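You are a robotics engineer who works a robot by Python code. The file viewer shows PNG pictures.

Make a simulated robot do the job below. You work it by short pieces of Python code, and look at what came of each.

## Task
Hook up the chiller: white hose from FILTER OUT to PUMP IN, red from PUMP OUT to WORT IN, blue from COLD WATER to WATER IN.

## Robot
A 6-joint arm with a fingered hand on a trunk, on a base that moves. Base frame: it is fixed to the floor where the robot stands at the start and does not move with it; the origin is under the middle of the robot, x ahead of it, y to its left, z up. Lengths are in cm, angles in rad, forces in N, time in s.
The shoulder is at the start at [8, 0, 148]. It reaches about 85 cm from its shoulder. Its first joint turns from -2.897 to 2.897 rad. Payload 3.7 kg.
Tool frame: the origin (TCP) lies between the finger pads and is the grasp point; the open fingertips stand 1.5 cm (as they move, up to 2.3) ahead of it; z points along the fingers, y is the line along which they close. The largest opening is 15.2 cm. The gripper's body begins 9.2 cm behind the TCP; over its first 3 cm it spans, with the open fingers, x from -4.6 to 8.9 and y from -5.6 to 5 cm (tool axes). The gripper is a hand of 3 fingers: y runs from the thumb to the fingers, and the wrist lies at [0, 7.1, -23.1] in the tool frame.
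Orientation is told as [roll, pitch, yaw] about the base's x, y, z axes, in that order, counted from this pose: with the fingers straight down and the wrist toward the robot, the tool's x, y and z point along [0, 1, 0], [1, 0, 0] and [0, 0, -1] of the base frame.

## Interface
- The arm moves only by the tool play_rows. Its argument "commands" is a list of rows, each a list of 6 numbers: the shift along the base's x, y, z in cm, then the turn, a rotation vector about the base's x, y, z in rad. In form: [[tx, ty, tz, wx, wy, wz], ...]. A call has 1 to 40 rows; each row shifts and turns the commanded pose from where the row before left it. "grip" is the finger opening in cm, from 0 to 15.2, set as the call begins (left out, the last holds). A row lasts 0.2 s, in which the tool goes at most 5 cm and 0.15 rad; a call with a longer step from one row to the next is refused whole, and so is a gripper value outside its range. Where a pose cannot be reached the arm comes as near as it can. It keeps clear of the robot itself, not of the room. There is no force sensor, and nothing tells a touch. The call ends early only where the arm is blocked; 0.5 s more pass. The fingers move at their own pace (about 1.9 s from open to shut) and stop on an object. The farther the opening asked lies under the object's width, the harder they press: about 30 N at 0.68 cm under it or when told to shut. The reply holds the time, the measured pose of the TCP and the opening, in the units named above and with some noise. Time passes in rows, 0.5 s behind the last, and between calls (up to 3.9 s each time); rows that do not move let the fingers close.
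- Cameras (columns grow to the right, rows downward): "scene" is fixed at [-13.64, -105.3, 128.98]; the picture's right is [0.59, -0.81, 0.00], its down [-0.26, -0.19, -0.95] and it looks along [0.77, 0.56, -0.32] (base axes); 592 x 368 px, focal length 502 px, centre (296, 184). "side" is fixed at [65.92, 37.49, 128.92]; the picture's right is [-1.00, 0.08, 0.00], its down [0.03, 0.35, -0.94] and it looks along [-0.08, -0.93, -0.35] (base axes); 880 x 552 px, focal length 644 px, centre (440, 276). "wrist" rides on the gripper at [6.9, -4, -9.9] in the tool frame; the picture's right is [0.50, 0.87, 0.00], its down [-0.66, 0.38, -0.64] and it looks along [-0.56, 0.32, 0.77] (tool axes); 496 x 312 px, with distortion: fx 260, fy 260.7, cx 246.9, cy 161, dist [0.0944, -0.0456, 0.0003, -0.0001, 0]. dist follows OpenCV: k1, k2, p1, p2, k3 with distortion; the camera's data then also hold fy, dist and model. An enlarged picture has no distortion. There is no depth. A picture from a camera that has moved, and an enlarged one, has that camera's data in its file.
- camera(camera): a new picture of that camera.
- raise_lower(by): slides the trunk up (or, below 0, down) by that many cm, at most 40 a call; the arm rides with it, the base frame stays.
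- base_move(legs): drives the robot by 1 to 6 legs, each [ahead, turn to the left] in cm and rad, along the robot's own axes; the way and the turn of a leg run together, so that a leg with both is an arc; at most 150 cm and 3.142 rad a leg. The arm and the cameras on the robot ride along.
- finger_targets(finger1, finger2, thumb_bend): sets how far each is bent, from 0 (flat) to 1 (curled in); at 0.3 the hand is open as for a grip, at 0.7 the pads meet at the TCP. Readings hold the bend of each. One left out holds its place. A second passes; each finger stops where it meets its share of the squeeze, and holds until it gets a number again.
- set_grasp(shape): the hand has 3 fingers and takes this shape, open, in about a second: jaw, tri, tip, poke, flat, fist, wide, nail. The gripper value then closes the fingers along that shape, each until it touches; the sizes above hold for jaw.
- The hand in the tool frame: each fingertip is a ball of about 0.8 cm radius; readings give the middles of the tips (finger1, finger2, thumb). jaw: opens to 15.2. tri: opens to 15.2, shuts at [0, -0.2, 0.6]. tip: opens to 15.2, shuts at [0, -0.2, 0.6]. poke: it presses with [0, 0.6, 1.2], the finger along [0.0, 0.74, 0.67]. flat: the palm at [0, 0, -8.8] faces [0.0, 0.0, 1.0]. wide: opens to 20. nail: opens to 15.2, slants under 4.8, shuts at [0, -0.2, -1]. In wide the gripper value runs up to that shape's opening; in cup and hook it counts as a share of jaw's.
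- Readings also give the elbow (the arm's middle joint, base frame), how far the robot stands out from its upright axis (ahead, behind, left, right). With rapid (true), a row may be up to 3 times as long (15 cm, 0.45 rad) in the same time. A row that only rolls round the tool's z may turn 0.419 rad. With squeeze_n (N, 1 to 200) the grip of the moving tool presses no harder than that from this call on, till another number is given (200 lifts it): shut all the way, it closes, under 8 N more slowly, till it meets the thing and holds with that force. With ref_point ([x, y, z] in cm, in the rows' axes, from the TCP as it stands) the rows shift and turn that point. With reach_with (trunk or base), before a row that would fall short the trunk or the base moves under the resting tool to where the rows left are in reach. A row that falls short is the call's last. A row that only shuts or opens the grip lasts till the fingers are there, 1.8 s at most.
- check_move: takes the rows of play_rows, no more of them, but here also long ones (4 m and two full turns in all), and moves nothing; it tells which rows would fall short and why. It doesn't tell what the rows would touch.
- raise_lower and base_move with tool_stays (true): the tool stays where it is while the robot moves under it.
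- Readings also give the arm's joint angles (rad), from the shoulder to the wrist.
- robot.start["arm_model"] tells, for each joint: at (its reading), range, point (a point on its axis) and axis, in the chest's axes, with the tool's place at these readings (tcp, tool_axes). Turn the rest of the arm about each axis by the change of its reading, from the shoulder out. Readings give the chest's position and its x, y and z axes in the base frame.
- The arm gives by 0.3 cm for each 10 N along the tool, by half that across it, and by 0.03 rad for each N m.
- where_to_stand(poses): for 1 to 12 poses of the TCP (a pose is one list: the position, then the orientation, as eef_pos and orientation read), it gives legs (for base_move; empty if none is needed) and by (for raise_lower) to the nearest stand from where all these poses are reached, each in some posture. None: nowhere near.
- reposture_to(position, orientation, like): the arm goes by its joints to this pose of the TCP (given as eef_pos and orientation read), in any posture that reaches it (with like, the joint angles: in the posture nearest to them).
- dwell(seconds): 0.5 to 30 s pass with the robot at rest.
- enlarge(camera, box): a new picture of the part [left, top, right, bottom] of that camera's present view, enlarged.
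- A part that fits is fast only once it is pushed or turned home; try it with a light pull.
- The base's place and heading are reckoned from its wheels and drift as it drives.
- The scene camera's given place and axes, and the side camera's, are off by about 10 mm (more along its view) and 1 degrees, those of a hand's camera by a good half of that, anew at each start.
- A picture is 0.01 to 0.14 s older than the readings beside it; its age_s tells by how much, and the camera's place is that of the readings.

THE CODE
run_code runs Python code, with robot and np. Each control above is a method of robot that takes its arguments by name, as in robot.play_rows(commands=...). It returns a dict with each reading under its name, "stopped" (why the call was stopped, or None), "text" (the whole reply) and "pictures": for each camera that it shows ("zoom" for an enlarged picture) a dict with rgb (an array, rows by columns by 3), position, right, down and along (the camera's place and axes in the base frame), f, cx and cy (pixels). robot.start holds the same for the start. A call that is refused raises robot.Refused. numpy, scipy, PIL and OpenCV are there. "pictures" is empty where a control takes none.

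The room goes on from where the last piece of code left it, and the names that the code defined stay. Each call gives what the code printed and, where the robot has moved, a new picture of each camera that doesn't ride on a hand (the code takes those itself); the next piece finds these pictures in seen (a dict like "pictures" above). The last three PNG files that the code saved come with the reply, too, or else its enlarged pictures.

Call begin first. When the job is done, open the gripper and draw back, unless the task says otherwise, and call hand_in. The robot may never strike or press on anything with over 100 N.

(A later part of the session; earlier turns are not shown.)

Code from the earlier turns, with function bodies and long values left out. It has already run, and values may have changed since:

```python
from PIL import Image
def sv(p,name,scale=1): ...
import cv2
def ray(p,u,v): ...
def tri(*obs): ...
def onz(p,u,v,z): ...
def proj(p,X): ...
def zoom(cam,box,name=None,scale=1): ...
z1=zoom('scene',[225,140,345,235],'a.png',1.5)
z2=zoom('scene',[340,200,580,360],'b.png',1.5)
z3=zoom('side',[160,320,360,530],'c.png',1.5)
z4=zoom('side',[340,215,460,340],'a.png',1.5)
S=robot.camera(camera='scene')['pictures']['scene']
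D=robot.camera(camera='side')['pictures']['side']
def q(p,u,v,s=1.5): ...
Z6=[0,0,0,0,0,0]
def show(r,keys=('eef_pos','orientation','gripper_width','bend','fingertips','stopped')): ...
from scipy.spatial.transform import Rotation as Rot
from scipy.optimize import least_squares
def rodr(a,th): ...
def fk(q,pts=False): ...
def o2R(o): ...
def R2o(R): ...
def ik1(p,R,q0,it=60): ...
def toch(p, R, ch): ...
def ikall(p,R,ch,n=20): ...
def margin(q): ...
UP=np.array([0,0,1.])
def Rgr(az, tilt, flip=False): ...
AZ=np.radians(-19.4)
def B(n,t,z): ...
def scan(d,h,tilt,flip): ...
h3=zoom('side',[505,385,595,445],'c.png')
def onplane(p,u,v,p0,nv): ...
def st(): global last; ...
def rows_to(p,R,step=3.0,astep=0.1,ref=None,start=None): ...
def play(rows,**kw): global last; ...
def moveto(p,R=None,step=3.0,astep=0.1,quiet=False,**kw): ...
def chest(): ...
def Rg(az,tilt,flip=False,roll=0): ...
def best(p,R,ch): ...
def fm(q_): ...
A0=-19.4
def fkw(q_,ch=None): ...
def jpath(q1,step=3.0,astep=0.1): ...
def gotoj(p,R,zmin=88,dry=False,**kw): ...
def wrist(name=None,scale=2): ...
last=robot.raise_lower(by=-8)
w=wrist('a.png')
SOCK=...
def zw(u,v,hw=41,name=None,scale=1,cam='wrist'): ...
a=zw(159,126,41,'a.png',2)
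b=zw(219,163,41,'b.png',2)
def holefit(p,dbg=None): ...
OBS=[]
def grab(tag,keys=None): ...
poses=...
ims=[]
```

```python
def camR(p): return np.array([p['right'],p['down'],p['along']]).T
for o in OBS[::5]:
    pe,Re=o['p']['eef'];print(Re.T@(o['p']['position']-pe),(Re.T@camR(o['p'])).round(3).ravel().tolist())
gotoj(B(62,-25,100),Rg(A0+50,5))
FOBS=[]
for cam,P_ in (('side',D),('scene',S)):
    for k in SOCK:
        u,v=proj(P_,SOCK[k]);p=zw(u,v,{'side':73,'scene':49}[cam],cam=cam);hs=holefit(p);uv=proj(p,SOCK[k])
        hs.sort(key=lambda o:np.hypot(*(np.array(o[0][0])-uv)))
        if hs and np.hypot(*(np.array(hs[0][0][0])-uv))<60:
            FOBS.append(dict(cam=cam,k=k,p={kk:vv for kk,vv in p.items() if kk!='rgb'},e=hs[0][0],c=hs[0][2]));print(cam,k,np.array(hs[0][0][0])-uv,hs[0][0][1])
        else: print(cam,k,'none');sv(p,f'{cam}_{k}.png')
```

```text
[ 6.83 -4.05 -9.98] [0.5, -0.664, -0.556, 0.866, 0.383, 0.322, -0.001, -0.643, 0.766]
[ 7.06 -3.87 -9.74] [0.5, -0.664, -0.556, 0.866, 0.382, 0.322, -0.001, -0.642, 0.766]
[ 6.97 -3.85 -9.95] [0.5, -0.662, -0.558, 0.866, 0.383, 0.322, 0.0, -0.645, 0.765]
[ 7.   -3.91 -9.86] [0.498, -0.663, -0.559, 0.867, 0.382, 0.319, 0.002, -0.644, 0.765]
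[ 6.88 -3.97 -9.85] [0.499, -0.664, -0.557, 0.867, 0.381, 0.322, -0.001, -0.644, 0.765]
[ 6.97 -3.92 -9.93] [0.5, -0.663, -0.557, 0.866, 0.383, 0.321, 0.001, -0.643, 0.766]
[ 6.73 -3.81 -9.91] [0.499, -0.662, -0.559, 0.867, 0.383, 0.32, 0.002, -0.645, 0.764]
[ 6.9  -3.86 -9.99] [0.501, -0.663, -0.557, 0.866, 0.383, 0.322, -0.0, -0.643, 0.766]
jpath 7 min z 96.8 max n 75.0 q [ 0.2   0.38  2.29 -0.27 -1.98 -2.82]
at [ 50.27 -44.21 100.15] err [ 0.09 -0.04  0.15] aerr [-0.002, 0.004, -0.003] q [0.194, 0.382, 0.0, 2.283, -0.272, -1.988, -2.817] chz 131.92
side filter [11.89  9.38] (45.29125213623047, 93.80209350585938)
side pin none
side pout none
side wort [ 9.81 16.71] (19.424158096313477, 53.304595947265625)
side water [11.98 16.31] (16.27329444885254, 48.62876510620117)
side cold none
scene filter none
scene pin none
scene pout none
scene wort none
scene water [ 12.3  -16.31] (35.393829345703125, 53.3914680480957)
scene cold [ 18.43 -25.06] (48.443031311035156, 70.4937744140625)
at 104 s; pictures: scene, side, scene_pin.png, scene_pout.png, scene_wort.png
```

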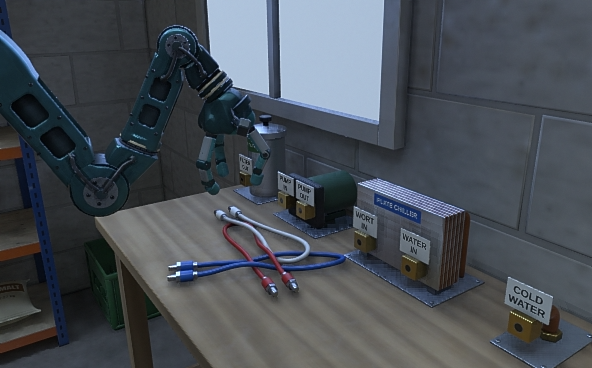

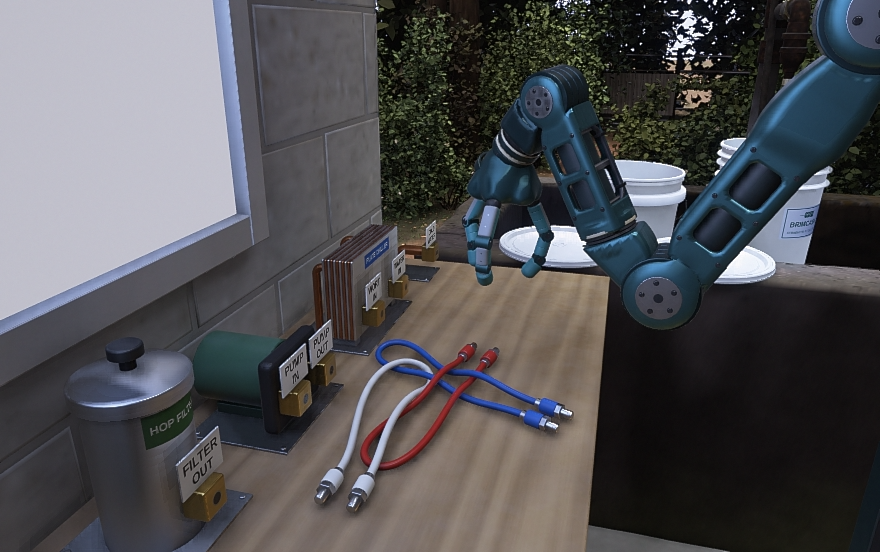

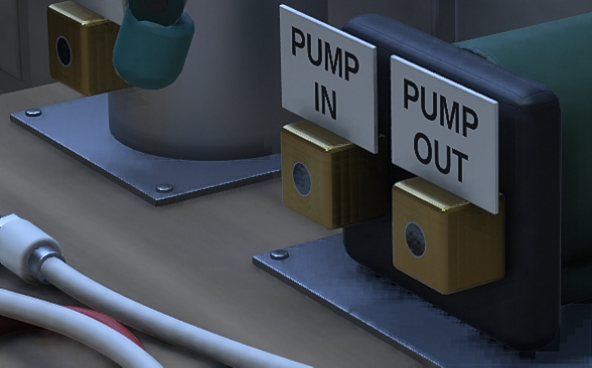

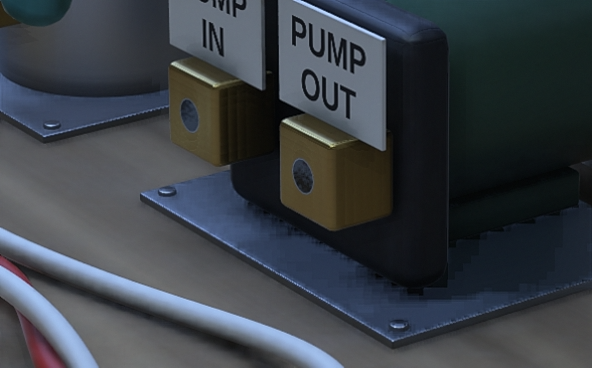

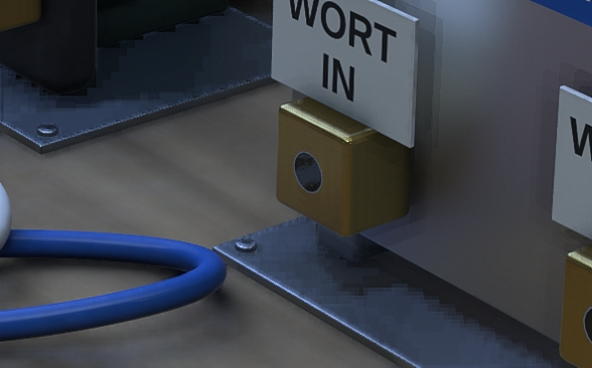

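```python
KS=list(SOCK)
MAN={'scene':{'filter':q(z1,194,230),'pin':q(z1,423,351),'pout':q(z1,532,410),'wort':q(z2,96,146),'water':q(z2,263,235),'cold':q(z2,646,440)},
     'side':{'filter':q(z3,490,701),'pin':q(z3,841,310),'pout':q(z3,942,197),'wort':q(z4,541,653),'water':q(z4,700,476),'cold':q(z4,905,247)}}
def corr(p,x):
    # x: shift and turn in the camera's own axes
    R=camR(p);U,_,Vt=np.linalg.svd(R);R=U@Vt
    p2=dict(p);p2['position']=np.array(p['position'])+R@x[:3];R2=R@Rot.from_rotvec(x[3:6]).as_matrix()
    p2['right'],p2['down'],p2['along']=R2.T;return p2
def rays(p,uv):
    d=np.c_[(uv[:,0]-p['cx'])/p['f'],(uv[:,1]-p['cy'])/p.get('fy',p['f']),np.ones(len(uv))]@camR(p).T
    return d
def projm(p,X):
    c=(np.atleast_2d(X)-p['position'])@camR(p);return np.c_[p['cx']+p['f']*c[:,0]/c[:,2],p['cy']+p.get('fy',p['f'])*c[:,1]/c[:,2]]
tags=sorted({o['tag'] for o in OBS})
def ellc(p,X,az,r):
    t_=np.array([-np.sin(az),np.cos(az),0]);P=projm(p,[X+r*t_,X-r*t_,X+r*UP,X-r*UP]);return P.mean(0)
def res(x,sp,sr,full=False):
    he=x[:6];fc={'scene':x[6:12],'side':x[12:18]};X=x[18:36].reshape(6,3);az=x[36];pn=x[37:].reshape(-1,6);r1=[];r2=[]
    for o in OBS:
        p=corr(corr(o['p'],pn[tags.index(o['tag'])]),he)
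        r1+=list((ellc(p,X[KS.index(o['k'])],az,.73)-o['e'][0])/p['f']/0.0006)
    for cam in MAN:
        for k,(p,u,v) in MAN[cam].items():
            r2+=list((projm(corr(p,fc[cam]),X[KS.index(k)])[0]-[u,v])/p['f']/0.0004)
    n_=np.array([np.cos(az),np.sin(az),0])
    pr=[he[:3]/.6,he[3:]/.01,x[6:9]/1.5,x[9:12]/.02,x[12:15]/1.5,x[15:18]/.02,(pn[:,:3]/sp).ravel(),(pn[:,3:]/sr).ravel(),(X@n_-(X@n_).mean())/.1,(X[:,2]-X[:,2].mean())/.1]
    if full:return np.array(r1),np.array(r2),pn
    return np.r_[r1,r2,np.concatenate(pr)]
x0=np.r_[np.zeros(18),np.array([SOCK[k] for k in KS]).ravel(),AZ,np.zeros(6*len(tags))]
for sp,sr in ((0.005,0.0001),(0.06,0.002)):
    so=least_squares(res,x0,args=(sp,sr));x=so.x
    r1,r2,pn=res(x,sp,sr,True);cov=np.linalg.inv(so.jac.T@so.jac)
    print(sp,'cost',so.cost,'rms',r1.std(),r2.std(),'pn',pn.std(0).round(4).tolist())
    print('he',x[:6].round(4).tolist(),'+-',np.sqrt(np.diag(cov))[:6].round(4).tolist());print('scene',x[6:12].round(3).tolist(),'side',x[12:18].round(3).tolist(),'az',np.degrees(x[36]))
    n_=np.array([np.cos(x[36]),np.sin(x[36]),0]);X=x[18:36].reshape(6,3);print(np.c_[X,X@n_,X@np.cross(UP,n_)])
```

```text
0.005 cost 240.34978382597134 rms 2.27527353149426 0.5803975541914905 pn [0.0071, 0.0074, 0.0024, 0.0001, 0.0001, 0.0]
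he [-0.1949, 0.1026, -1.2413, -0.0027, 0.0123, -0.0023] +- [0.0267, 0.0281, 0.0152, 0.0007, 0.0008, 0.0005]
scene [-1.676, -0.196, -0.564, -0.009, 0.014, 0.01] side [0.669, -0.383, -1.292, 0.006, 0.004, -0.003] az -20.227374872240514
[[ 83.31 -16.75  85.56  83.97  13.09]
 [ 76.36 -35.39  85.61  83.89  -6.81]
 [ 73.63 -42.88  85.61  83.92 -14.78]
 [ 66.59 -62.    85.61  83.92 -35.15]
 [ 62.08 -74.28  85.59  83.93 -48.23]
 [ 54.56 -94.72  85.5   83.94 -70.01]]
0.06 cost 14.690377131938757 rms 0.19766758756046984 0.26058757640517427 pn [0.0287, 0.0283, 0.032, 0.0007, 0.0009, 0.0006]
he [-0.1847, 0.0819, -1.2279, -0.0041, 0.0111, -0.0025] +- [0.0873, 0.1151, 0.0793, 0.0022, 0.0024, 0.0016]
scene [-0.962, 0.252, 0.36, -0.006, 0.008, 0.01] side [0.354, -0.115, -1.014, 0.008, 0.006, -0.002] az -20.34569482198434
[[ 83.33 -16.78  85.62  83.97  13.24]
 [ 76.41 -35.41  85.63  83.96  -6.63]
 [ 73.65 -42.88  85.63  83.97 -14.6 ]
 [ 66.54 -62.05  85.64  83.96 -35.04]
 [ 62.   -74.24  85.65  83.95 -48.05]
 [ 54.52 -94.49  85.64  83.97 -69.64]]
at 104 s; pictures: none, as the robot has not moved
```

```python
HE=x[:6].copy();FC={'scene':x[6:12].copy(),'side':x[12:18].copy()}
SOCK={k:x[18:36].reshape(6,3)[i].copy() for i,k in enumerate(KS)}
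AZ=x[36];A0=np.degrees(AZ);nn=np.array([np.cos(AZ),np.sin(AZ),0]);tt=np.cross(UP,nn)
def Bi(p):return np.array([p@nn,p@tt,p[2]])
CTn=np.mean([o['p']['eef'][1].T@(o['p']['position']-o['p']['eef'][0]) for o in OBS],0)
CRn=Rot.from_matrix([o['p']['eef'][1].T@camR(o['p']) for o in OBS]).mean().as_matrix()
print(CTn,CTn+CRn@HE[:3])
def toolfromcam(p):
    U,_,Vt=np.linalg.svd(camR(p));R=U@Vt@CRn.T;return np.array(p['position'])-R@CTn,R
CAMS={}
def look(cam,X,half=4.0):
    # corrected enlarged picture round the point X, half = half width in cm
    base=wrist() if cam=='wrist' else {'side':D,'scene':S}[cam]
    cx_=HE if cam=='wrist' else FC[cam]
    b=corr(base,cx_);u,v=proj(b,X);dist=np.linalg.norm(X-b['position'])
    W={'wrist':496,'side':880,'scene':592}[cam]
    p=zw(u,v,min(W/2,max(W/12,b['f']*half/dist)),cam=cam)
    tp=toolfromcam(p) if cam=='wrist' else None
    p=corr(p,cx_);p['cam']=cam;p['tool']=tp;p['tips']=np.array(last['fingertips']);return p
def circ(c,a,r,N=40):
    e1=np.cross(a,UP if abs(a[2])<.9 else nn);e1/=np.linalg.norm(e1);e2=np.cross(a,e1);th=np.linspace(0,2*np.pi,N)
    return c+r*(np.outer(np.cos(th),e1)+np.outer(np.sin(th),e2))
def canvas(p,s=2): return cv2.resize(np.asarray(p['rgb']).astype(np.uint8),None,fx=s,fy=s,interpolation=cv2.INTER_CUBIC)
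def draw(im,p,P,s=2,col=(0,255,0)):
    uv=(projm(p,P)+.5)*s-.5;cv2.polylines(im,[np.round(uv*16).astype(np.int32)],False,col,1,cv2.LINE_AA,4)
last=robot.finger_targets(finger1=0.69,finger2=0.69,thumb_bend=0.5)
gotoj(B(72,-1,88),Rg(A0+85,22),zmin=87)
pe,Re=st()
p=look('wrist',pe+Re@np.array([0,-1.5,.6]),6);im=canvas(p)
pe,Re=p['tool']
for tp in last['fingertips']:
    c=pe+Re@tp;a=c-p['position'];draw(im,p,circ(c,a/np.linalg.norm(a),0.8));draw(im,p,circ(c,a/np.linalg.norm(a),1.05),col=(255,255,0))
Image.fromarray(im).save('a.png');print(last['fingertips'])
```

```text
[ 6.92 -3.91 -9.94] [  7.45  -4.43 -10.93]
jpath 11 min z 88.0 max n 72.0 q [-0.15  0.33  1.7   0.13 -1.26 -2.74]
at [ 66.94 -26.06  87.92] err [-0.22 -0.09 -0.08] aerr [0.0, -0.001, -0.003] q [-0.15, 0.328, 0.0, 1.707, 0.133, -1.264, -2.745] chz 131.87
[[0.89, 0.56, 0.6], [-0.89, 0.56, 0.66], [-0.02, -4.6, 0.65]]
at 108 s; pictures: scene, side, a.png
```

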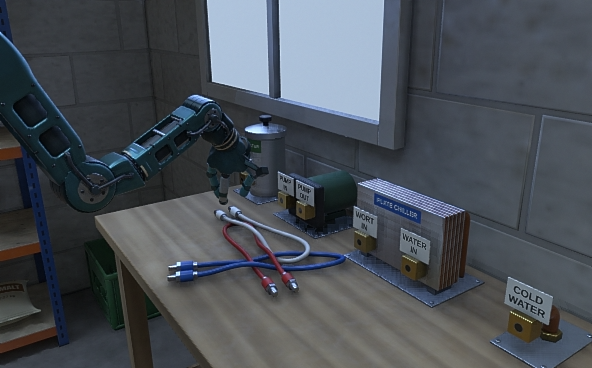

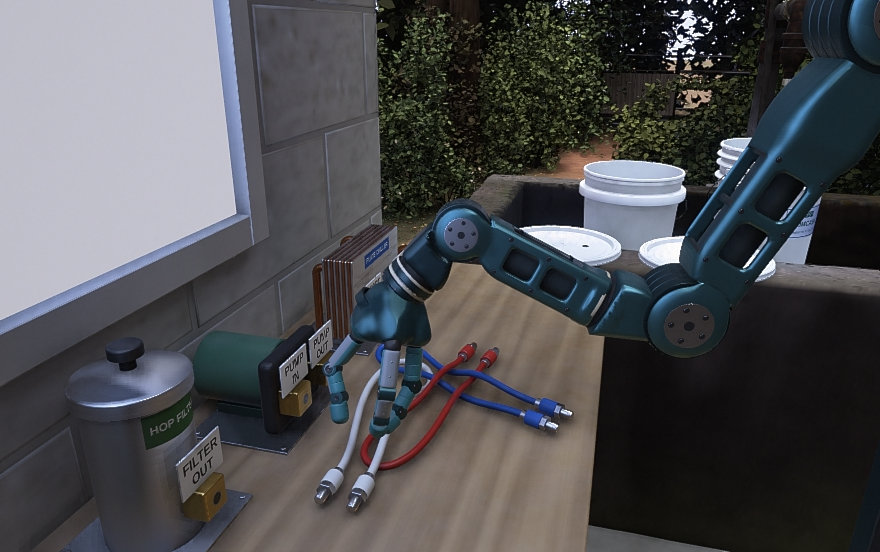

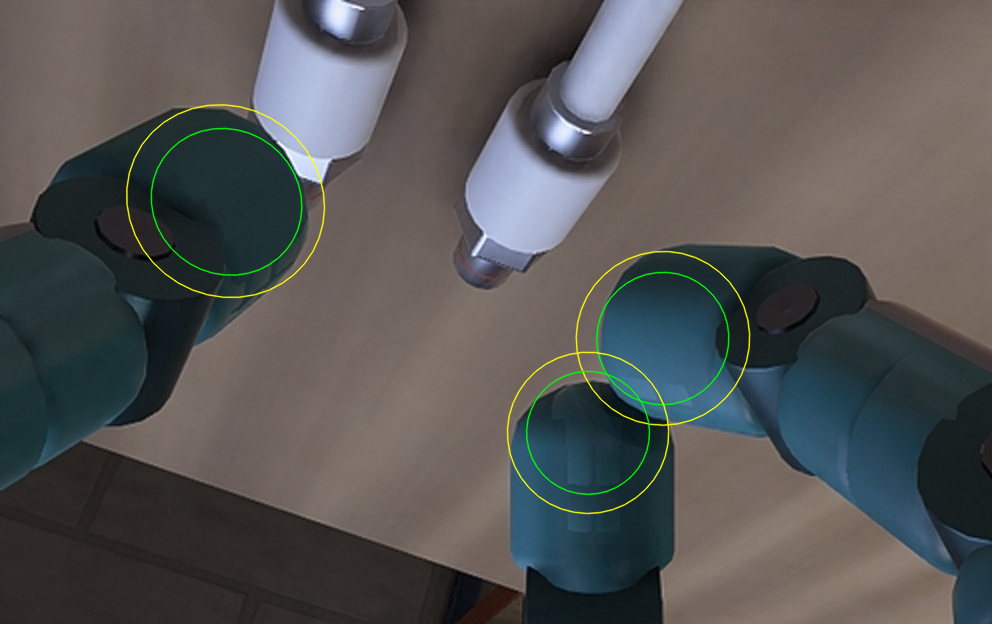

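```python
from scipy.ndimage import map_coordinates
DM=dict(rp=.6,lp=1.8,ring=1.15,nut=-.7,rs=1.05,sb=-3.1,rf=.68,fb=-3.9,ch=.12)
def axv(az,el):return np.array([np.cos(az)*np.cos(el),np.sin(az)*np.cos(el),np.sin(el)])
def plugpts(P,a,cam,dm=None):
    # outline curves of the plug (nut front at P, pointing along a) as seen from cam
    dm=dm or DM;v=cam-P;ca=v@a;u=v-ca*a;d=np.linalg.norm(u);u=u/d;w=np.cross(a,u);C=[]
    def side(r,s0,s1,N):
        ph=np.arccos(r/d)
        for sg in(1,-1):C.append(P+np.outer(np.linspace(s0,s1,N),a)+r*(np.cos(ph)*u+sg*np.sin(ph)*w))
    def arc(r,s,t0,t1,N):
        th=np.radians(np.linspace(t0,t1,N));C.append(P+s*a+r*(np.outer(np.cos(th),u)+np.outer(np.sin(th),w)))
    front=ca>0;k=abs(ca)/d
    side(dm['rs'],dm['sb']+.25,dm['nut']-.15,14)
    s0=0.1 if front else min(1.3,0.15+k*0.9)
    side(dm['rp'],s0,dm['lp']-.25,8)
    if front or dm['ring']>k*0.5: arc(dm['rp'],dm['ring'],-60,60,10)
    else: arc(dm['rp'],dm['ring'],-60,60,10)
    arc(dm['rs'],dm['nut'],-70,70,12)
    if front:
        arc(dm['rs'],dm['sb']+.1,-70,70,12);arc(dm['rp']-dm['ch'],dm['lp'],110,250,10)
    else:
        arc(dm['rp'],dm['lp']-dm['ch'],-70,70,10);arc(dm['rf'],dm['fb'],-70,70,10)
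    return C
def drawplug(im,p,P,a,s=2,col=(0,255,0)):
    for c in plugpts(P,a,p['position']):draw(im,p,c,s,col)
def tile(ims,name,cols=2,w=None):
    w=w or 880;h=int(w*552/880);ims=[cv2.resize(i,(w,h),interpolation=cv2.INTER_AREA if i.shape[1]>w else cv2.INTER_CUBIC) for i in ims]
    while len(ims)%cols:ims.append(ims[0]*0)
    Image.fromarray(np.vstack([np.hstack(ims[i:i+cols]) for i in range(0,len(ims),cols)])).save(name)
def cc(p,cam):return corr(p,FC[cam])
for nm,a_,b_ in (('w1',(119,396),(893,710)),('w2',(37,419),(1021,745))):
    print(nm,Bi(tri(q(cc(z1,'scene'),*a_),q(cc(z3,'side'),*b_))[0]))
print(Bi(tri(q(cc(z1,'scene'),377,430),q(cc(z3,'side'),767,527))[0]))
Xc=B(74,2.5,81.2)
V=[look('wrist',Xc,7),look('side',Xc,7),look('scene',Xc,7)]
for i,p in enumerate(V):sv(p,'abc'[i]+'.png',[2,1,1.5][i])
```

```text
w1 [76.25  6.16 81.35]
w2 [72.34  6.28 81.13]
[84.55 -1.85 80.38]
at 108 s; pictures: a.png, b.png, c.png
```

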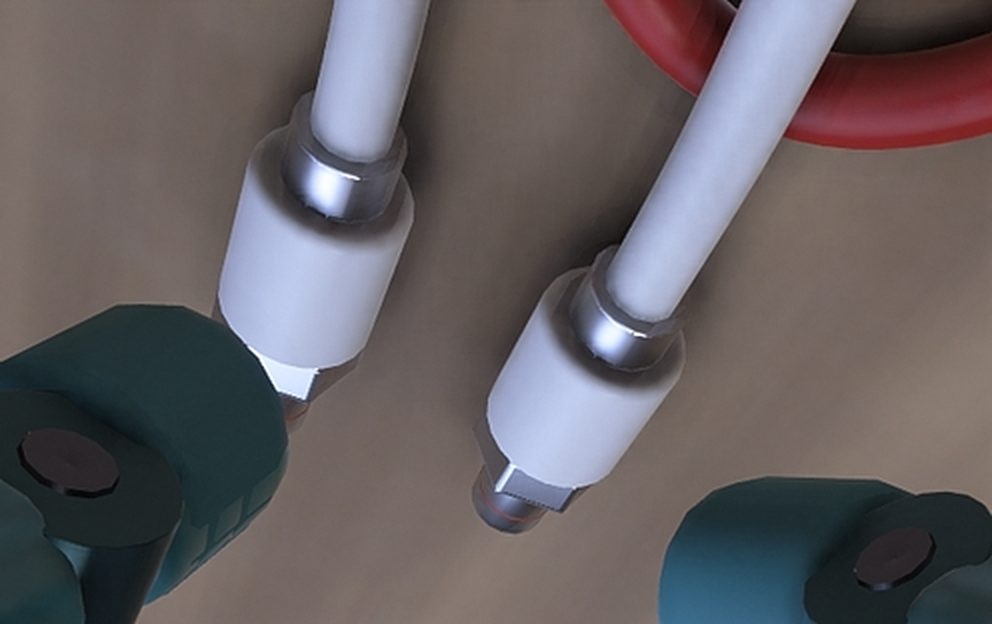

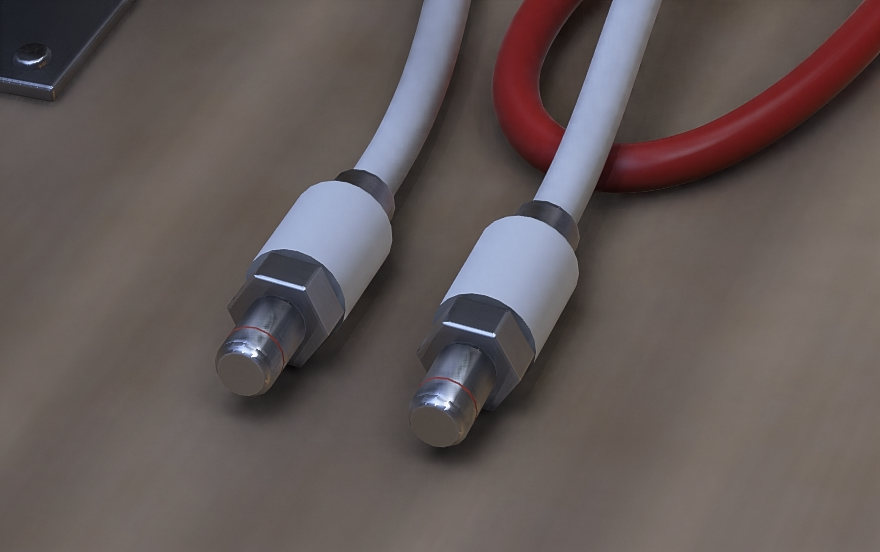

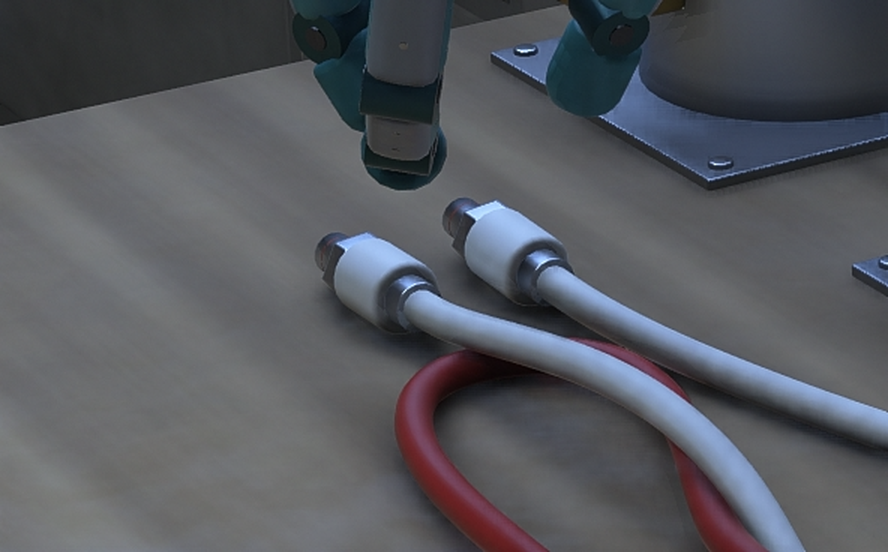

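```python
def prep(p):
    if 'sm' not in p:
        im=cv2.GaussianBlur(np.asarray(p['rgb']).astype(np.float32),(0,0),0.9);p['sm']=np.sqrt(im+8)*16
        teal=((im[...,1]>im[...,0]*1.22+2)&(im[...,1]>im[...,2]*0.72)).astype(np.uint8)
        p['occ']=cv2.dilate(cv2.morphologyEx(teal,cv2.MORPH_OPEN,np.ones((3,3))),np.ones((7,7)))
def curves2d(p,P,a,dm=None):
    C=[projm(p,c) for c in plugpts(P,a,p['position'],dm)]
    N=[]
    for c in C:
        g=np.gradient(c,axis=0);g/=np.linalg.norm(g,axis=1)[:,None]+1e-9;N.append(np.c_[-g[:,1],g[:,0]])
    return np.vstack(C),np.vstack(N),np.concatenate([[i]*len(c) for i,c in enumerate(C)])
def edges(p,P,a,rng_cm,dm=None):
    prep(p);uv,N,idx=curves2d(p,P,a,dm);sc=p['f']/np.linalg.norm(P-p['position']);L=max(2.5,rng_cm*sc)
    s=np.arange(-L,L+.01,.5);XY=uv[:,None]+s[None,:,None]*N[:,None]
    I=np.stack([map_coordinates(p['sm'][...,c],[XY[...,1],XY[...,0]],order=1,mode='nearest') for c in range(3)],-1)
    G=np.linalg.norm(np.gradient(I,axis=1),axis=2);G=np.minimum(G,9)+0.15*G;Gw=G*np.exp(-.5*(s/L*1.0)**2)
    j=Gw.argmax(1);H,W=p['occ'].shape;E=uv+s[j][:,None]*N
    ok=(G[np.arange(len(j)),j]>1.6)&(j>0)&(j<len(s)-1)&(E[:,0]>1)&(E[:,0]<W-2)&(E[:,1]>1)&(E[:,1]<H-2)
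    ok&=p['occ'][np.clip(E[:,1],0,H-1).astype(int),np.clip(E[:,0],0,W-1).astype(int)]==0
    return E,N,ok,sc
def fitplug(V,P,a,dims=(),rngs=(.4,.3,.2,.12,.08,.06),sp=.5,sa=.15,free=0.0,verbose=True):
    # free: allowed shift (cm) of each view's picture, for calibration error
    x0=np.r_[P,np.arctan2(a[1],a[0]),np.arcsin(a[2]),[DM[k] for k in dims],np.zeros(2*len(V))];x=x0.copy();nd=len(dims)
    un=lambda x:(x[:3],axv(x[3],x[4]),{**DM,**dict(zip(dims,x[5:5+nd]))})
    for rg in rngs:
        P,a,dm=un(x);VV=[]
        for i,p in enumerate(V):
            prep(p);sc=p['f']/np.linalg.norm(P-p['position']);o=x[5+nd+2*i:7+nd+2*i]*sc*free
            VV.append({**p,'cx':p['cx']+o[0],'cy':p['cy']+o[1]})
        ED=[edges(p,P,a,rg,dm) for p in VV]
        def rs(x):
            P,a,dm=un(x);r=[]
            for i,(p,(E,N,ok,sc)) in enumerate(zip(V,ED)):
                uv=curves2d(p,P,a,dm)[0]+x[5+nd+2*i:7+nd+2*i]*sc*free
                e=(((uv-E)*N).sum(1)/sc)[ok]/max(.015,rg/4);r.append(np.sign(e)*np.sqrt(np.log1p(e*e)))
            return np.r_[np.concatenate(r),(x[:3]-x0[:3])/sp,(x[3:5]-x0[3:5])/sa,(x[5:5+nd]-x0[5:5+nd])/.2,x[5+nd:]]
        x=least_squares(rs,x,max_nfev=15).x
    P,a,dm=un(x)
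    if verbose:print('P',Bi(P),'az %.1f el %.1f'%(np.degrees(x[3])-A0,np.degrees(x[4])),'n',[int(e[2].sum()) for e in ED],'off',(x[5+nd:]*free).round(2).tolist(),{k:round(float(dm[k]),2) for k in dims})
    return P,a,dm
dk=('rp','lp','ring','nut','rs','sb','rf','fb')
def az2a(az,el=0):return axv(np.radians(az+A0),np.radians(el))
a2=az2a(86,-3);P2,a2,dm2=fitplug(V,B(72.34,6.28,81.1)-1.8*a2,a2,free=.1)
a1=az2a(82,0);P1,a1,dm1=fitplug(V,B(76.25,6.16,81.3)-1.8*a1,a1,free=.1)
ims=[]
for p in V:
    im=canvas(p);drawplug(im,p,P2,a2);drawplug(im,p,P1,a1);ims.append(im)
tile(ims,'a.png')
```

```text
P [72.43  4.62 81.21] az 89.8 el -1.8 n [82, 82, 72] off [-0.06, -0.0, -0.11, 0.05, -0.04, 0.07] {}
P [76.26  4.37 81.36] az 85.9 el -2.8 n [43, 62, 77] off [-0.12, -0.07, -0.11, 0.0, -0.23, -0.1] {}
at 108 s; pictures: a.png
```

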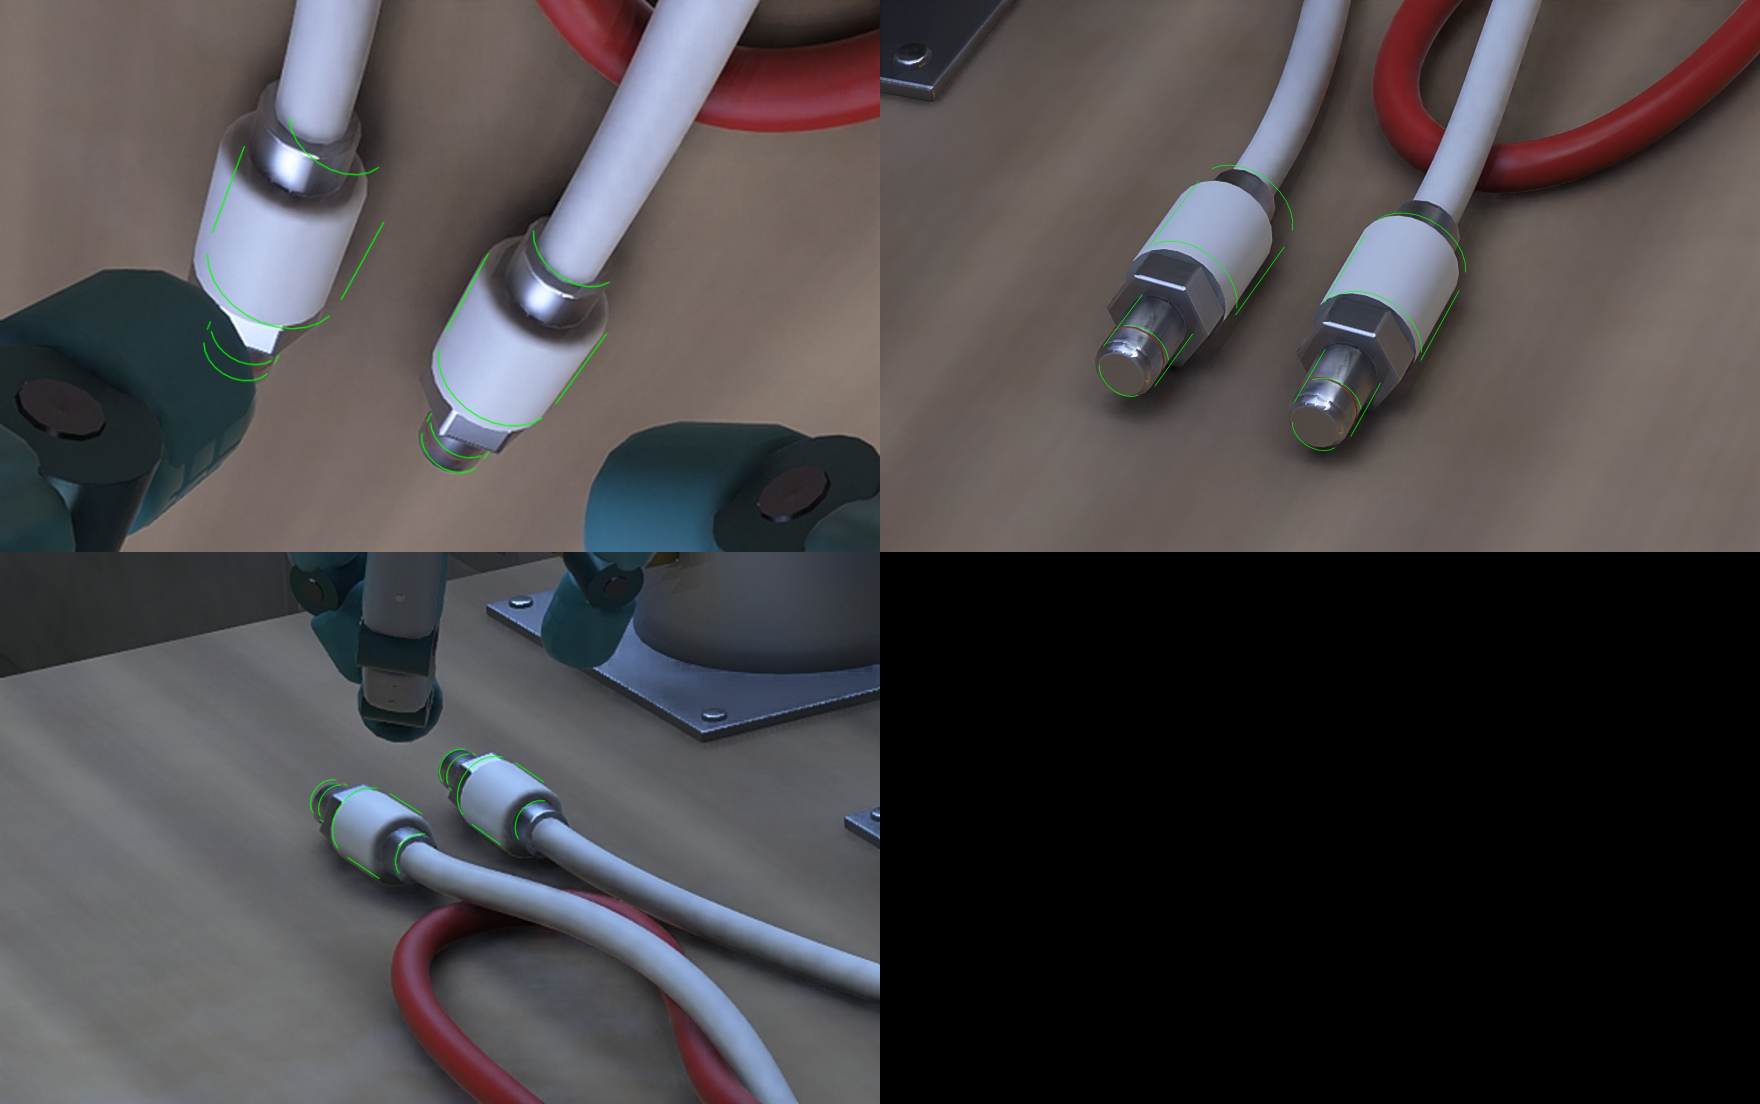

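```python
DM.update(rp=.57,rs=1.02,sb=-2.95,fb=-3.8)
Pb=onz(cc(h3,'side'),412,362,81.1);ab=Pb-onz(cc(h3,'side'),180,276,81.1);ab/=np.linalg.norm(ab)
VB=[look('side',Pb-ab,5),look('scene',Pb-ab,5)]
Pb,ab,dmb=fitplug(VB,Pb,ab,free=.3,rngs=(.3,.2,.12,.08))
Pb,ab,dmb=fitplug(VB,Pb,ab,dims=dk[:5]+('sb',),free=.3,rngs=(.15,.12,.08,.05))
P2,a2,dm2=fitplug(V,P2,a2,dims=dk,free=.1,rngs=(.2,.15,.1,.06))
a1=az2a(76,0);P1,a1,dm1=fitplug(V,B(76.25,6.16,81.25)-1.8*a1,a1,free=.1,rngs=(.25,.2,.12))
P1,a1,dm1=fitplug(V,P1,a1,dims=dk,free=.1,rngs=(.15,.1,.06))
ims=[]
for p in V[:2]:
    im=canvas(p)
    for P_,a_,dm in((P2,a2,dm2),(P1,a1,dm1)):
        for c in plugpts(P_,a_,p['position'],dm):draw(im,p,c)
    ims.append(im)
for p in VB:
    im=canvas(p)
    for c in plugpts(Pb,ab,p['position'],dmb):draw(im,p,c)
    ims.append(im)
tile(ims,'a.png')
```

```text
P [ 53.69 -16.08  81.15] az 158.2 el -0.8 n [84, 47] off [-0.18, -0.04, 0.29, 0.1] {}
P [ 53.79 -15.2   81.14] az 157.8 el -2.0 n [73, 61] off [0.08, -0.46, 0.11, 0.43] {'rp': 0.5, 'lp': 1.75, 'ring': 1.05, 'nut': -0.64, 'rs': 0.93, 'sb': -3.08}
P [72.52  4.57 81.2 ] az 89.6 el -2.5 n [85, 87, 69] off [-0.0, 0.08, 0.02, -0.02, -0.11, 0.1] {'rp': 0.59, 'lp': 1.78, 'ring': 1.18, 'nut': -0.56, 'rs': 1.04, 'sb': -2.91, 'rf': 0.73, 'fb': -4.01}
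P [75.92  4.35 81.2 ] az 73.7 el -0.7 n [31, 45, 55] off [0.07, -0.11, -0.1, 0.01, -0.08, -0.11] {}
P [75.9   4.32 81.24] az 74.9 el -1.3 n [30, 39, 56] off [0.05, -0.06, -0.04, -0.0, -0.08, -0.04] {'rp': 0.5, 'lp': 1.92, 'ring': 1.16, 'nut': -0.53, 'rs': 0.99, 'sb': -3.09, 'rf': 0.67, 'fb': -3.95}
at 108 s; pictures: a.png
```

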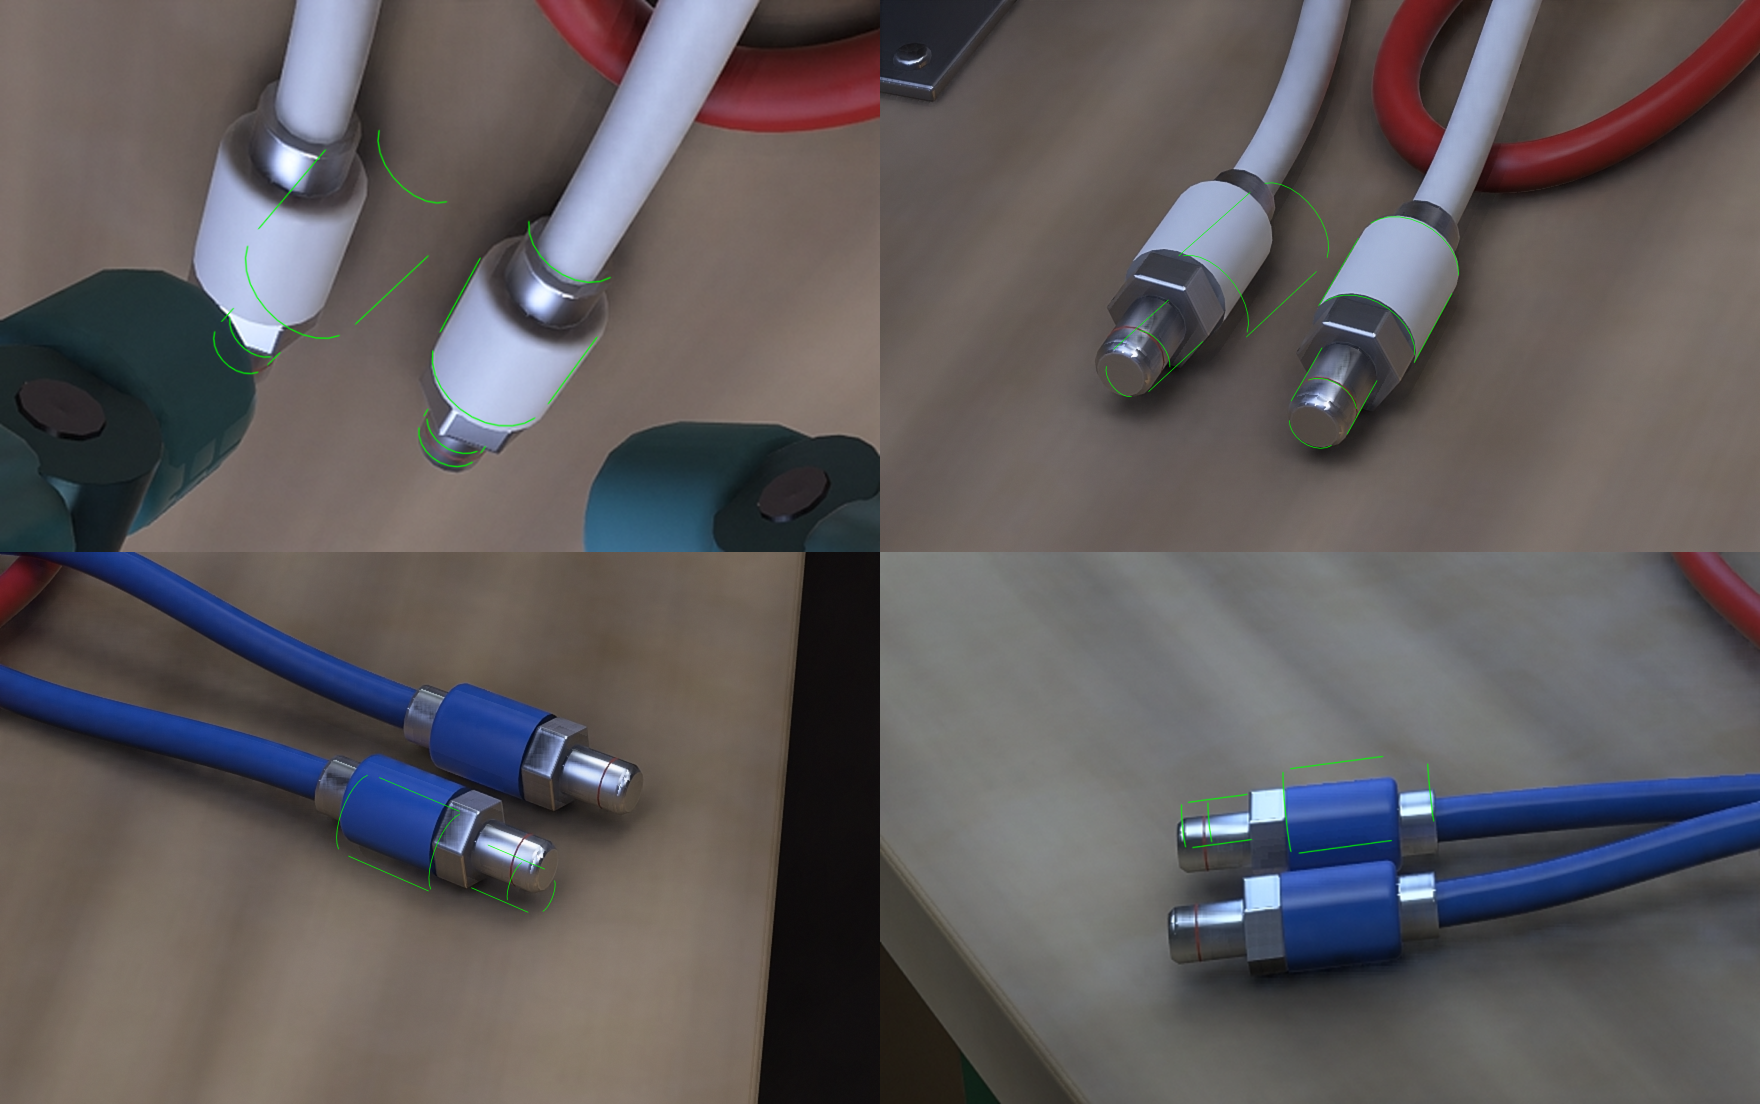

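```python
DM.update(rp=.6,lp=1.6,ring=1.0,nut=-.76,rs=1.06,sb=-3.12,rf=.72,fb=-4.1)
P2,a2,_=fitplug(V,P2+.2*a2,a2,free=.1,rngs=(.2,.12,.06))
a1=az2a(95,0);P1,a1,_=fitplug(V,B(76.3,6.2,81.25)-1.6*a1,a1,free=.1,rngs=(.3,.2,.12,.06))
def azof(a):return np.degrees(np.arctan2(a[1],a[0]))
def grasp_pose(P,a,tilt=24,flip=False,roll=6,s=-2.05,h=0.2,yg=-1.8):
    R=Rg(azof(a),tilt,flip,-roll if flip else roll)
    G=P+s*a+h*UP
    return G-R@np.array([0,yg,0.6]),R
pg,Rgp=grasp_pose(P2,a2)
for cz in (132,128,124,120):
    ch=(*chest()[:3],cz)
    print(cz,fm(best(pg,Rgp,ch)),[[fm(best(*grasp_pose(SOCK[k],az2a(da),roll=ro),ch)) for ro in (6,20,30)] for k in('filter','pin') for da in (0,-8)])
def tips_world(pe,Re,tips):return np.array([Bi(pe+Re@t) for t in tips])
print(tips_world(pg,Rgp,[[.88,.5,.6],[-.88,.5,.6],[0,-3.8,.6]]))
```

```text
P [72.44  4.74 81.1 ] az 89.7 el -2.2 n [86, 86, 69] off [-0.1, 0.12, -0.08, -0.09, -0.02, -0.01] {}
P [76.34  4.67 81.18] az 90.3 el 2.0 n [58, 88, 84] off [-0.11, 0.1, -0.05, -0.12, 0.03, -0.02] {}
132 0.22(j6) [['  -  ', '0.51(j3)', '0.56(j5)'], ['  -  ', '  -  ', '0.53(j5)'], ['0.41(j5)', '0.43(j5)', '0.45(j5)'], ['0.35(j5)', '0.37(j5)', '0.41(j5)']]
128 0.25(j6) [['  -  ', '0.41(j5)', '0.42(j5)'], ['  -  ', '0.41(j5)', '0.38(j5)'], ['0.30(j5)', '0.31(j5)', '0.33(j5)'], ['0.24(j5)', '0.25(j5)', '0.28(j5)']]
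124 0.27(j6) [['  -  ', '0.29(j5)', '0.30(j5)'], ['  -  ', '0.27(j5)', '0.26(j5)'], ['0.21(j5)', '0.20(j5)', '0.21(j5)'], ['0.15(j5)', '0.14(j5)', '0.16(j5)']]
120 0.30(j6) [['0.25(j5)', '0.18(j5)', '0.19(j5)'], ['  -  ', '0.16(j5)', '0.15(j5)'], ['0.12(j5)', '0.09(j5)', '0.10(j5)'], ['0.06(j5)', '0.05(j5)', '0.05(j5)']]
[[70.1   1.9  81.26]
 [70.18  3.51 81.97]
 [74.41  2.69 81.17]]
at 108 s; pictures: none, as the robot has not moved
```

```python
last=robot.raise_lower(by=-3,tool_stays=True)
last=robot.finger_targets(finger1=0.69,finger2=0.69,thumb_bend=0.54);print(last['fingertips'])
moveto(pg+3*UP,Rgp,step=1.5)
def views(X,half=6,cams=('wrist','side','scene')):return [look(c,X,half) for c in cams]
def overlay(V,plugs=(),name='a.png',w=660,cols=3,extra=None):
    ims=[]
    for p in V:
        im=canvas(p)
        for P_,a_ in plugs:drawplug(im,p,P_,a_)
        if extra is not None:
            for c in extra:draw(im,p,c,col=(255,0,255))
        ims.append(im)
    tile(ims,name,cols=min(cols,len(ims)),w=w)
V=views(P2-2*a2+1.5*UP)
P2b,a2b,_=fitplug(V,P2,a2,free=.1,rngs=(.25,.15,.08))
overlay(V,[(P2b,a2b)])
print(V[0]['tool'][0]-(pg+3*UP))
```

```text
[[0.89, 0.56, 0.6], [-0.89, 0.56, 0.66], [-0.02, -3.85, 0.57]]
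at [ 67.1  -22.23  85.1 ] err [-0.04  0.04 -0.01] aerr [0.003, 0.003, 0.0] q [-0.197, 0.391, 0.0, 1.609, 0.197, -1.328, -2.742] chz 129.11
P [72.42  4.72 81.12] az 89.7 el -2.1 n [79, 86, 55] off [-0.07, 0.09, -0.11, -0.05, -0.01, -0.0] {}
[ 0.07  0.07 -0.04]
at 111 s; pictures: scene, side, a.png
```

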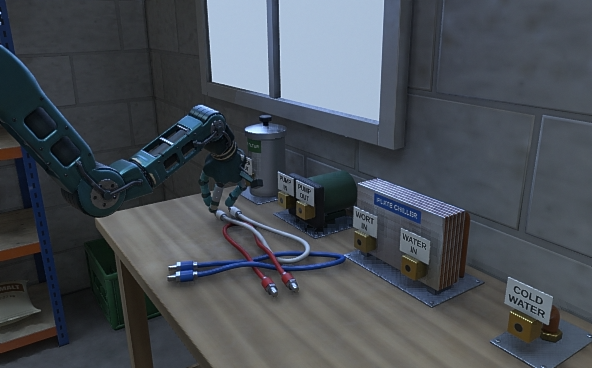

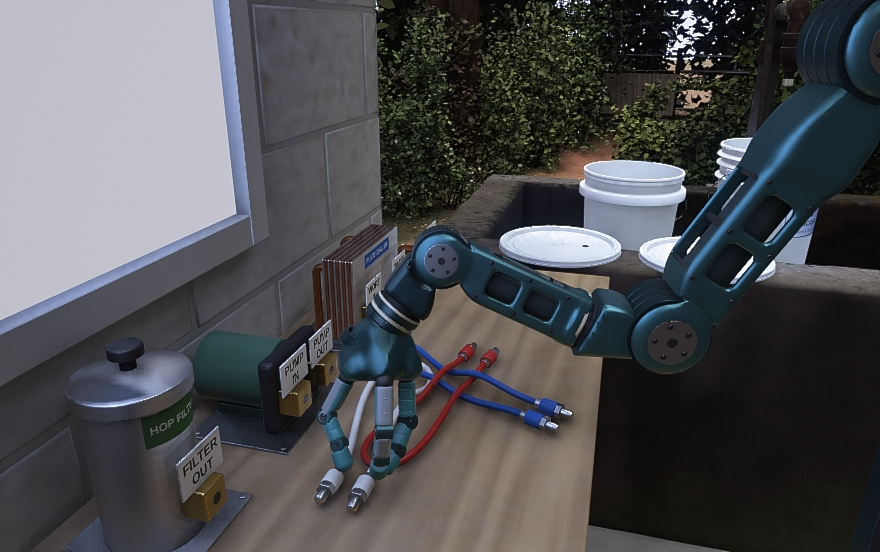

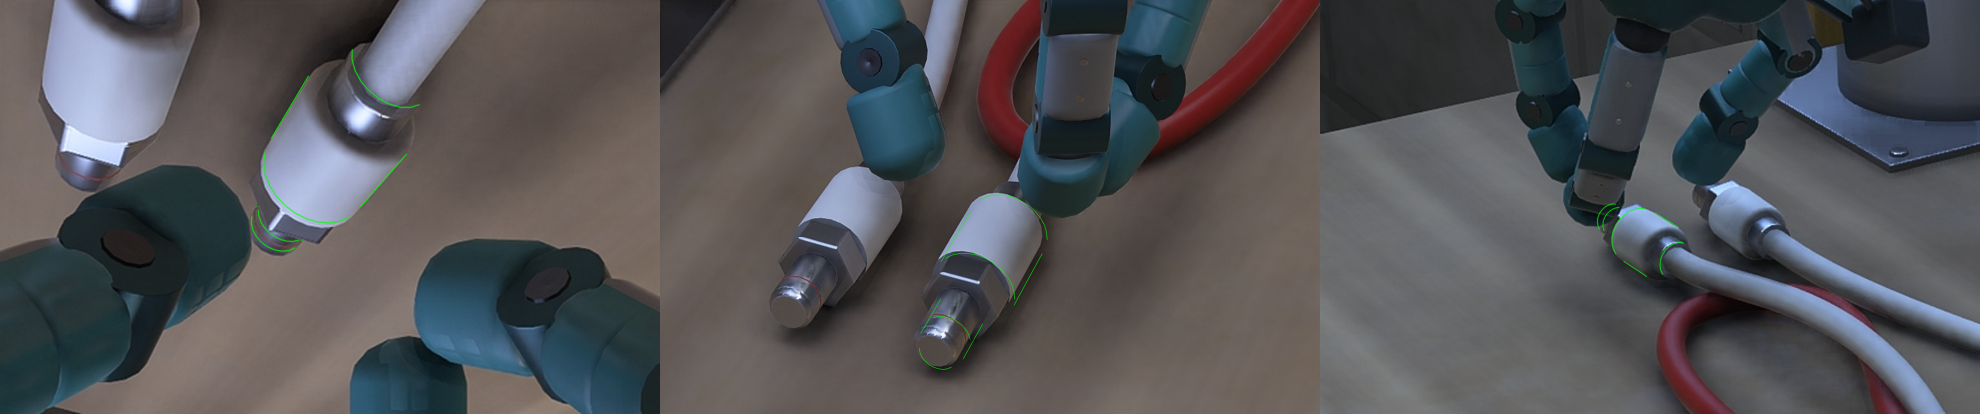

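```python
play([[0,0,-.5,0,0,0]]*4+[[0,0,-.25,0,0,0]]*4);show(last)
V=views(P2-2*a2,5)
overlay(V,[(P2,a2)])
print(V[0]['tool'][0]-pg)
```

```text
{'eef_pos': [67.15, -22.23, 82.2], 'orientation': [-0.421, -0.109, 2.782], 'gripper_width': 2.99, 'bend': [0.69, 0.69, 0.54], 'fingertips': [[0.89, 0.56, 0.6], [-0.89, 0.56, 0.66], [-0.02, -3.85, 0.57]], 'stopped': None}
[-0.03  0.12  0.09]
at 113 s; pictures: scene, side, a.png
```

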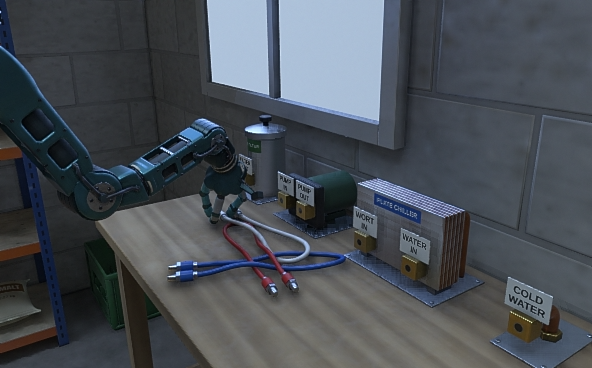

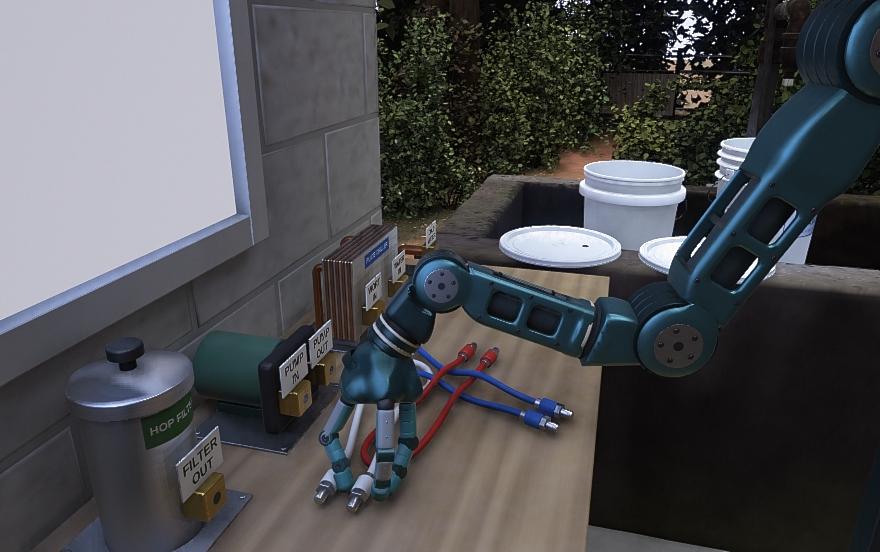

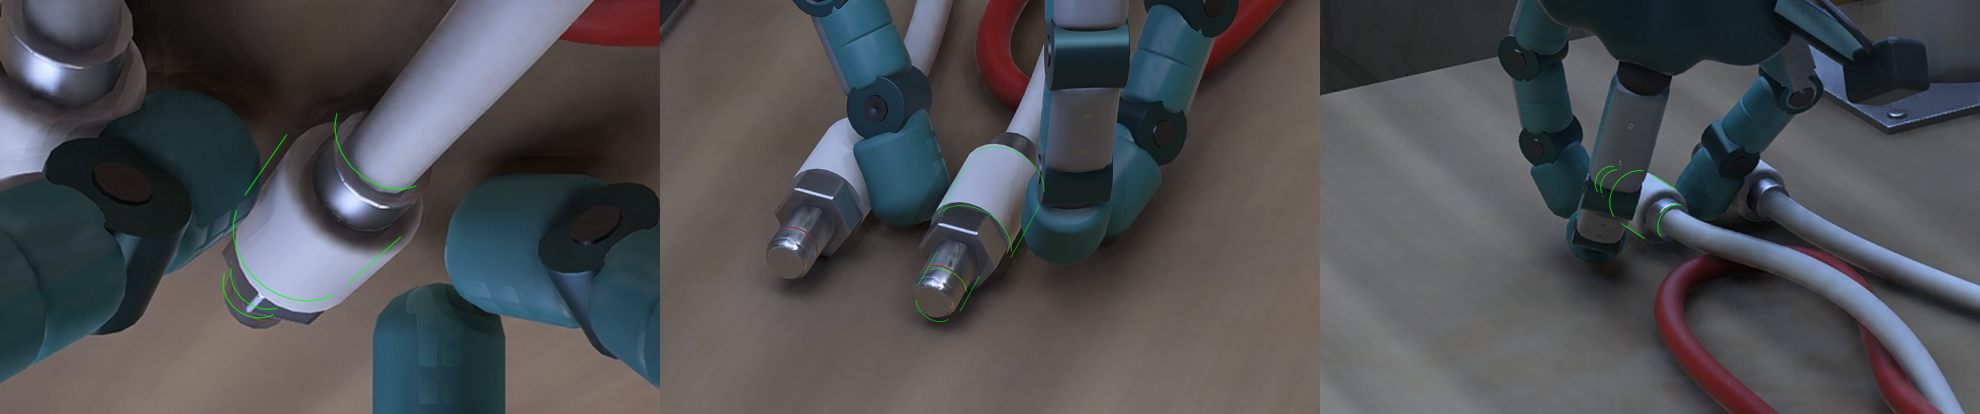

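```python
play([[0,0,-.12,0,0,0]])
last=robot.finger_targets(thumb_bend=0.7);show(last)
last=robot.dwell(seconds=0.5);show(last)
V=views(P2-2*a2,5)
overlay(V,[(P2,a2)])
```

```text
{'eef_pos': [67.4, -22.55, 82.49], 'orientation': [-0.424, -0.088, 2.777], 'gripper_width': 1.88, 'bend': [0.69, 0.68, 0.69], 'fingertips': [[0.89, 0.56, 0.6], [-0.98, 0.49, 0.7], [-0.1, -2.61, 1.44]], 'stopped': None}
{'eef_pos': [67.39, -22.55, 82.49], 'orientation': [-0.424, -0.088, 2.777], 'gripper_width': 1.86, 'bend': [0.69, 0.69, 0.69], 'fingertips': [[0.85, 0.46, 0.7], [-0.98, 0.49, 0.7], [-0.1, -2.61, 1.44]], 'stopped': None}
at 116 s; pictures: scene, side, a.png
```

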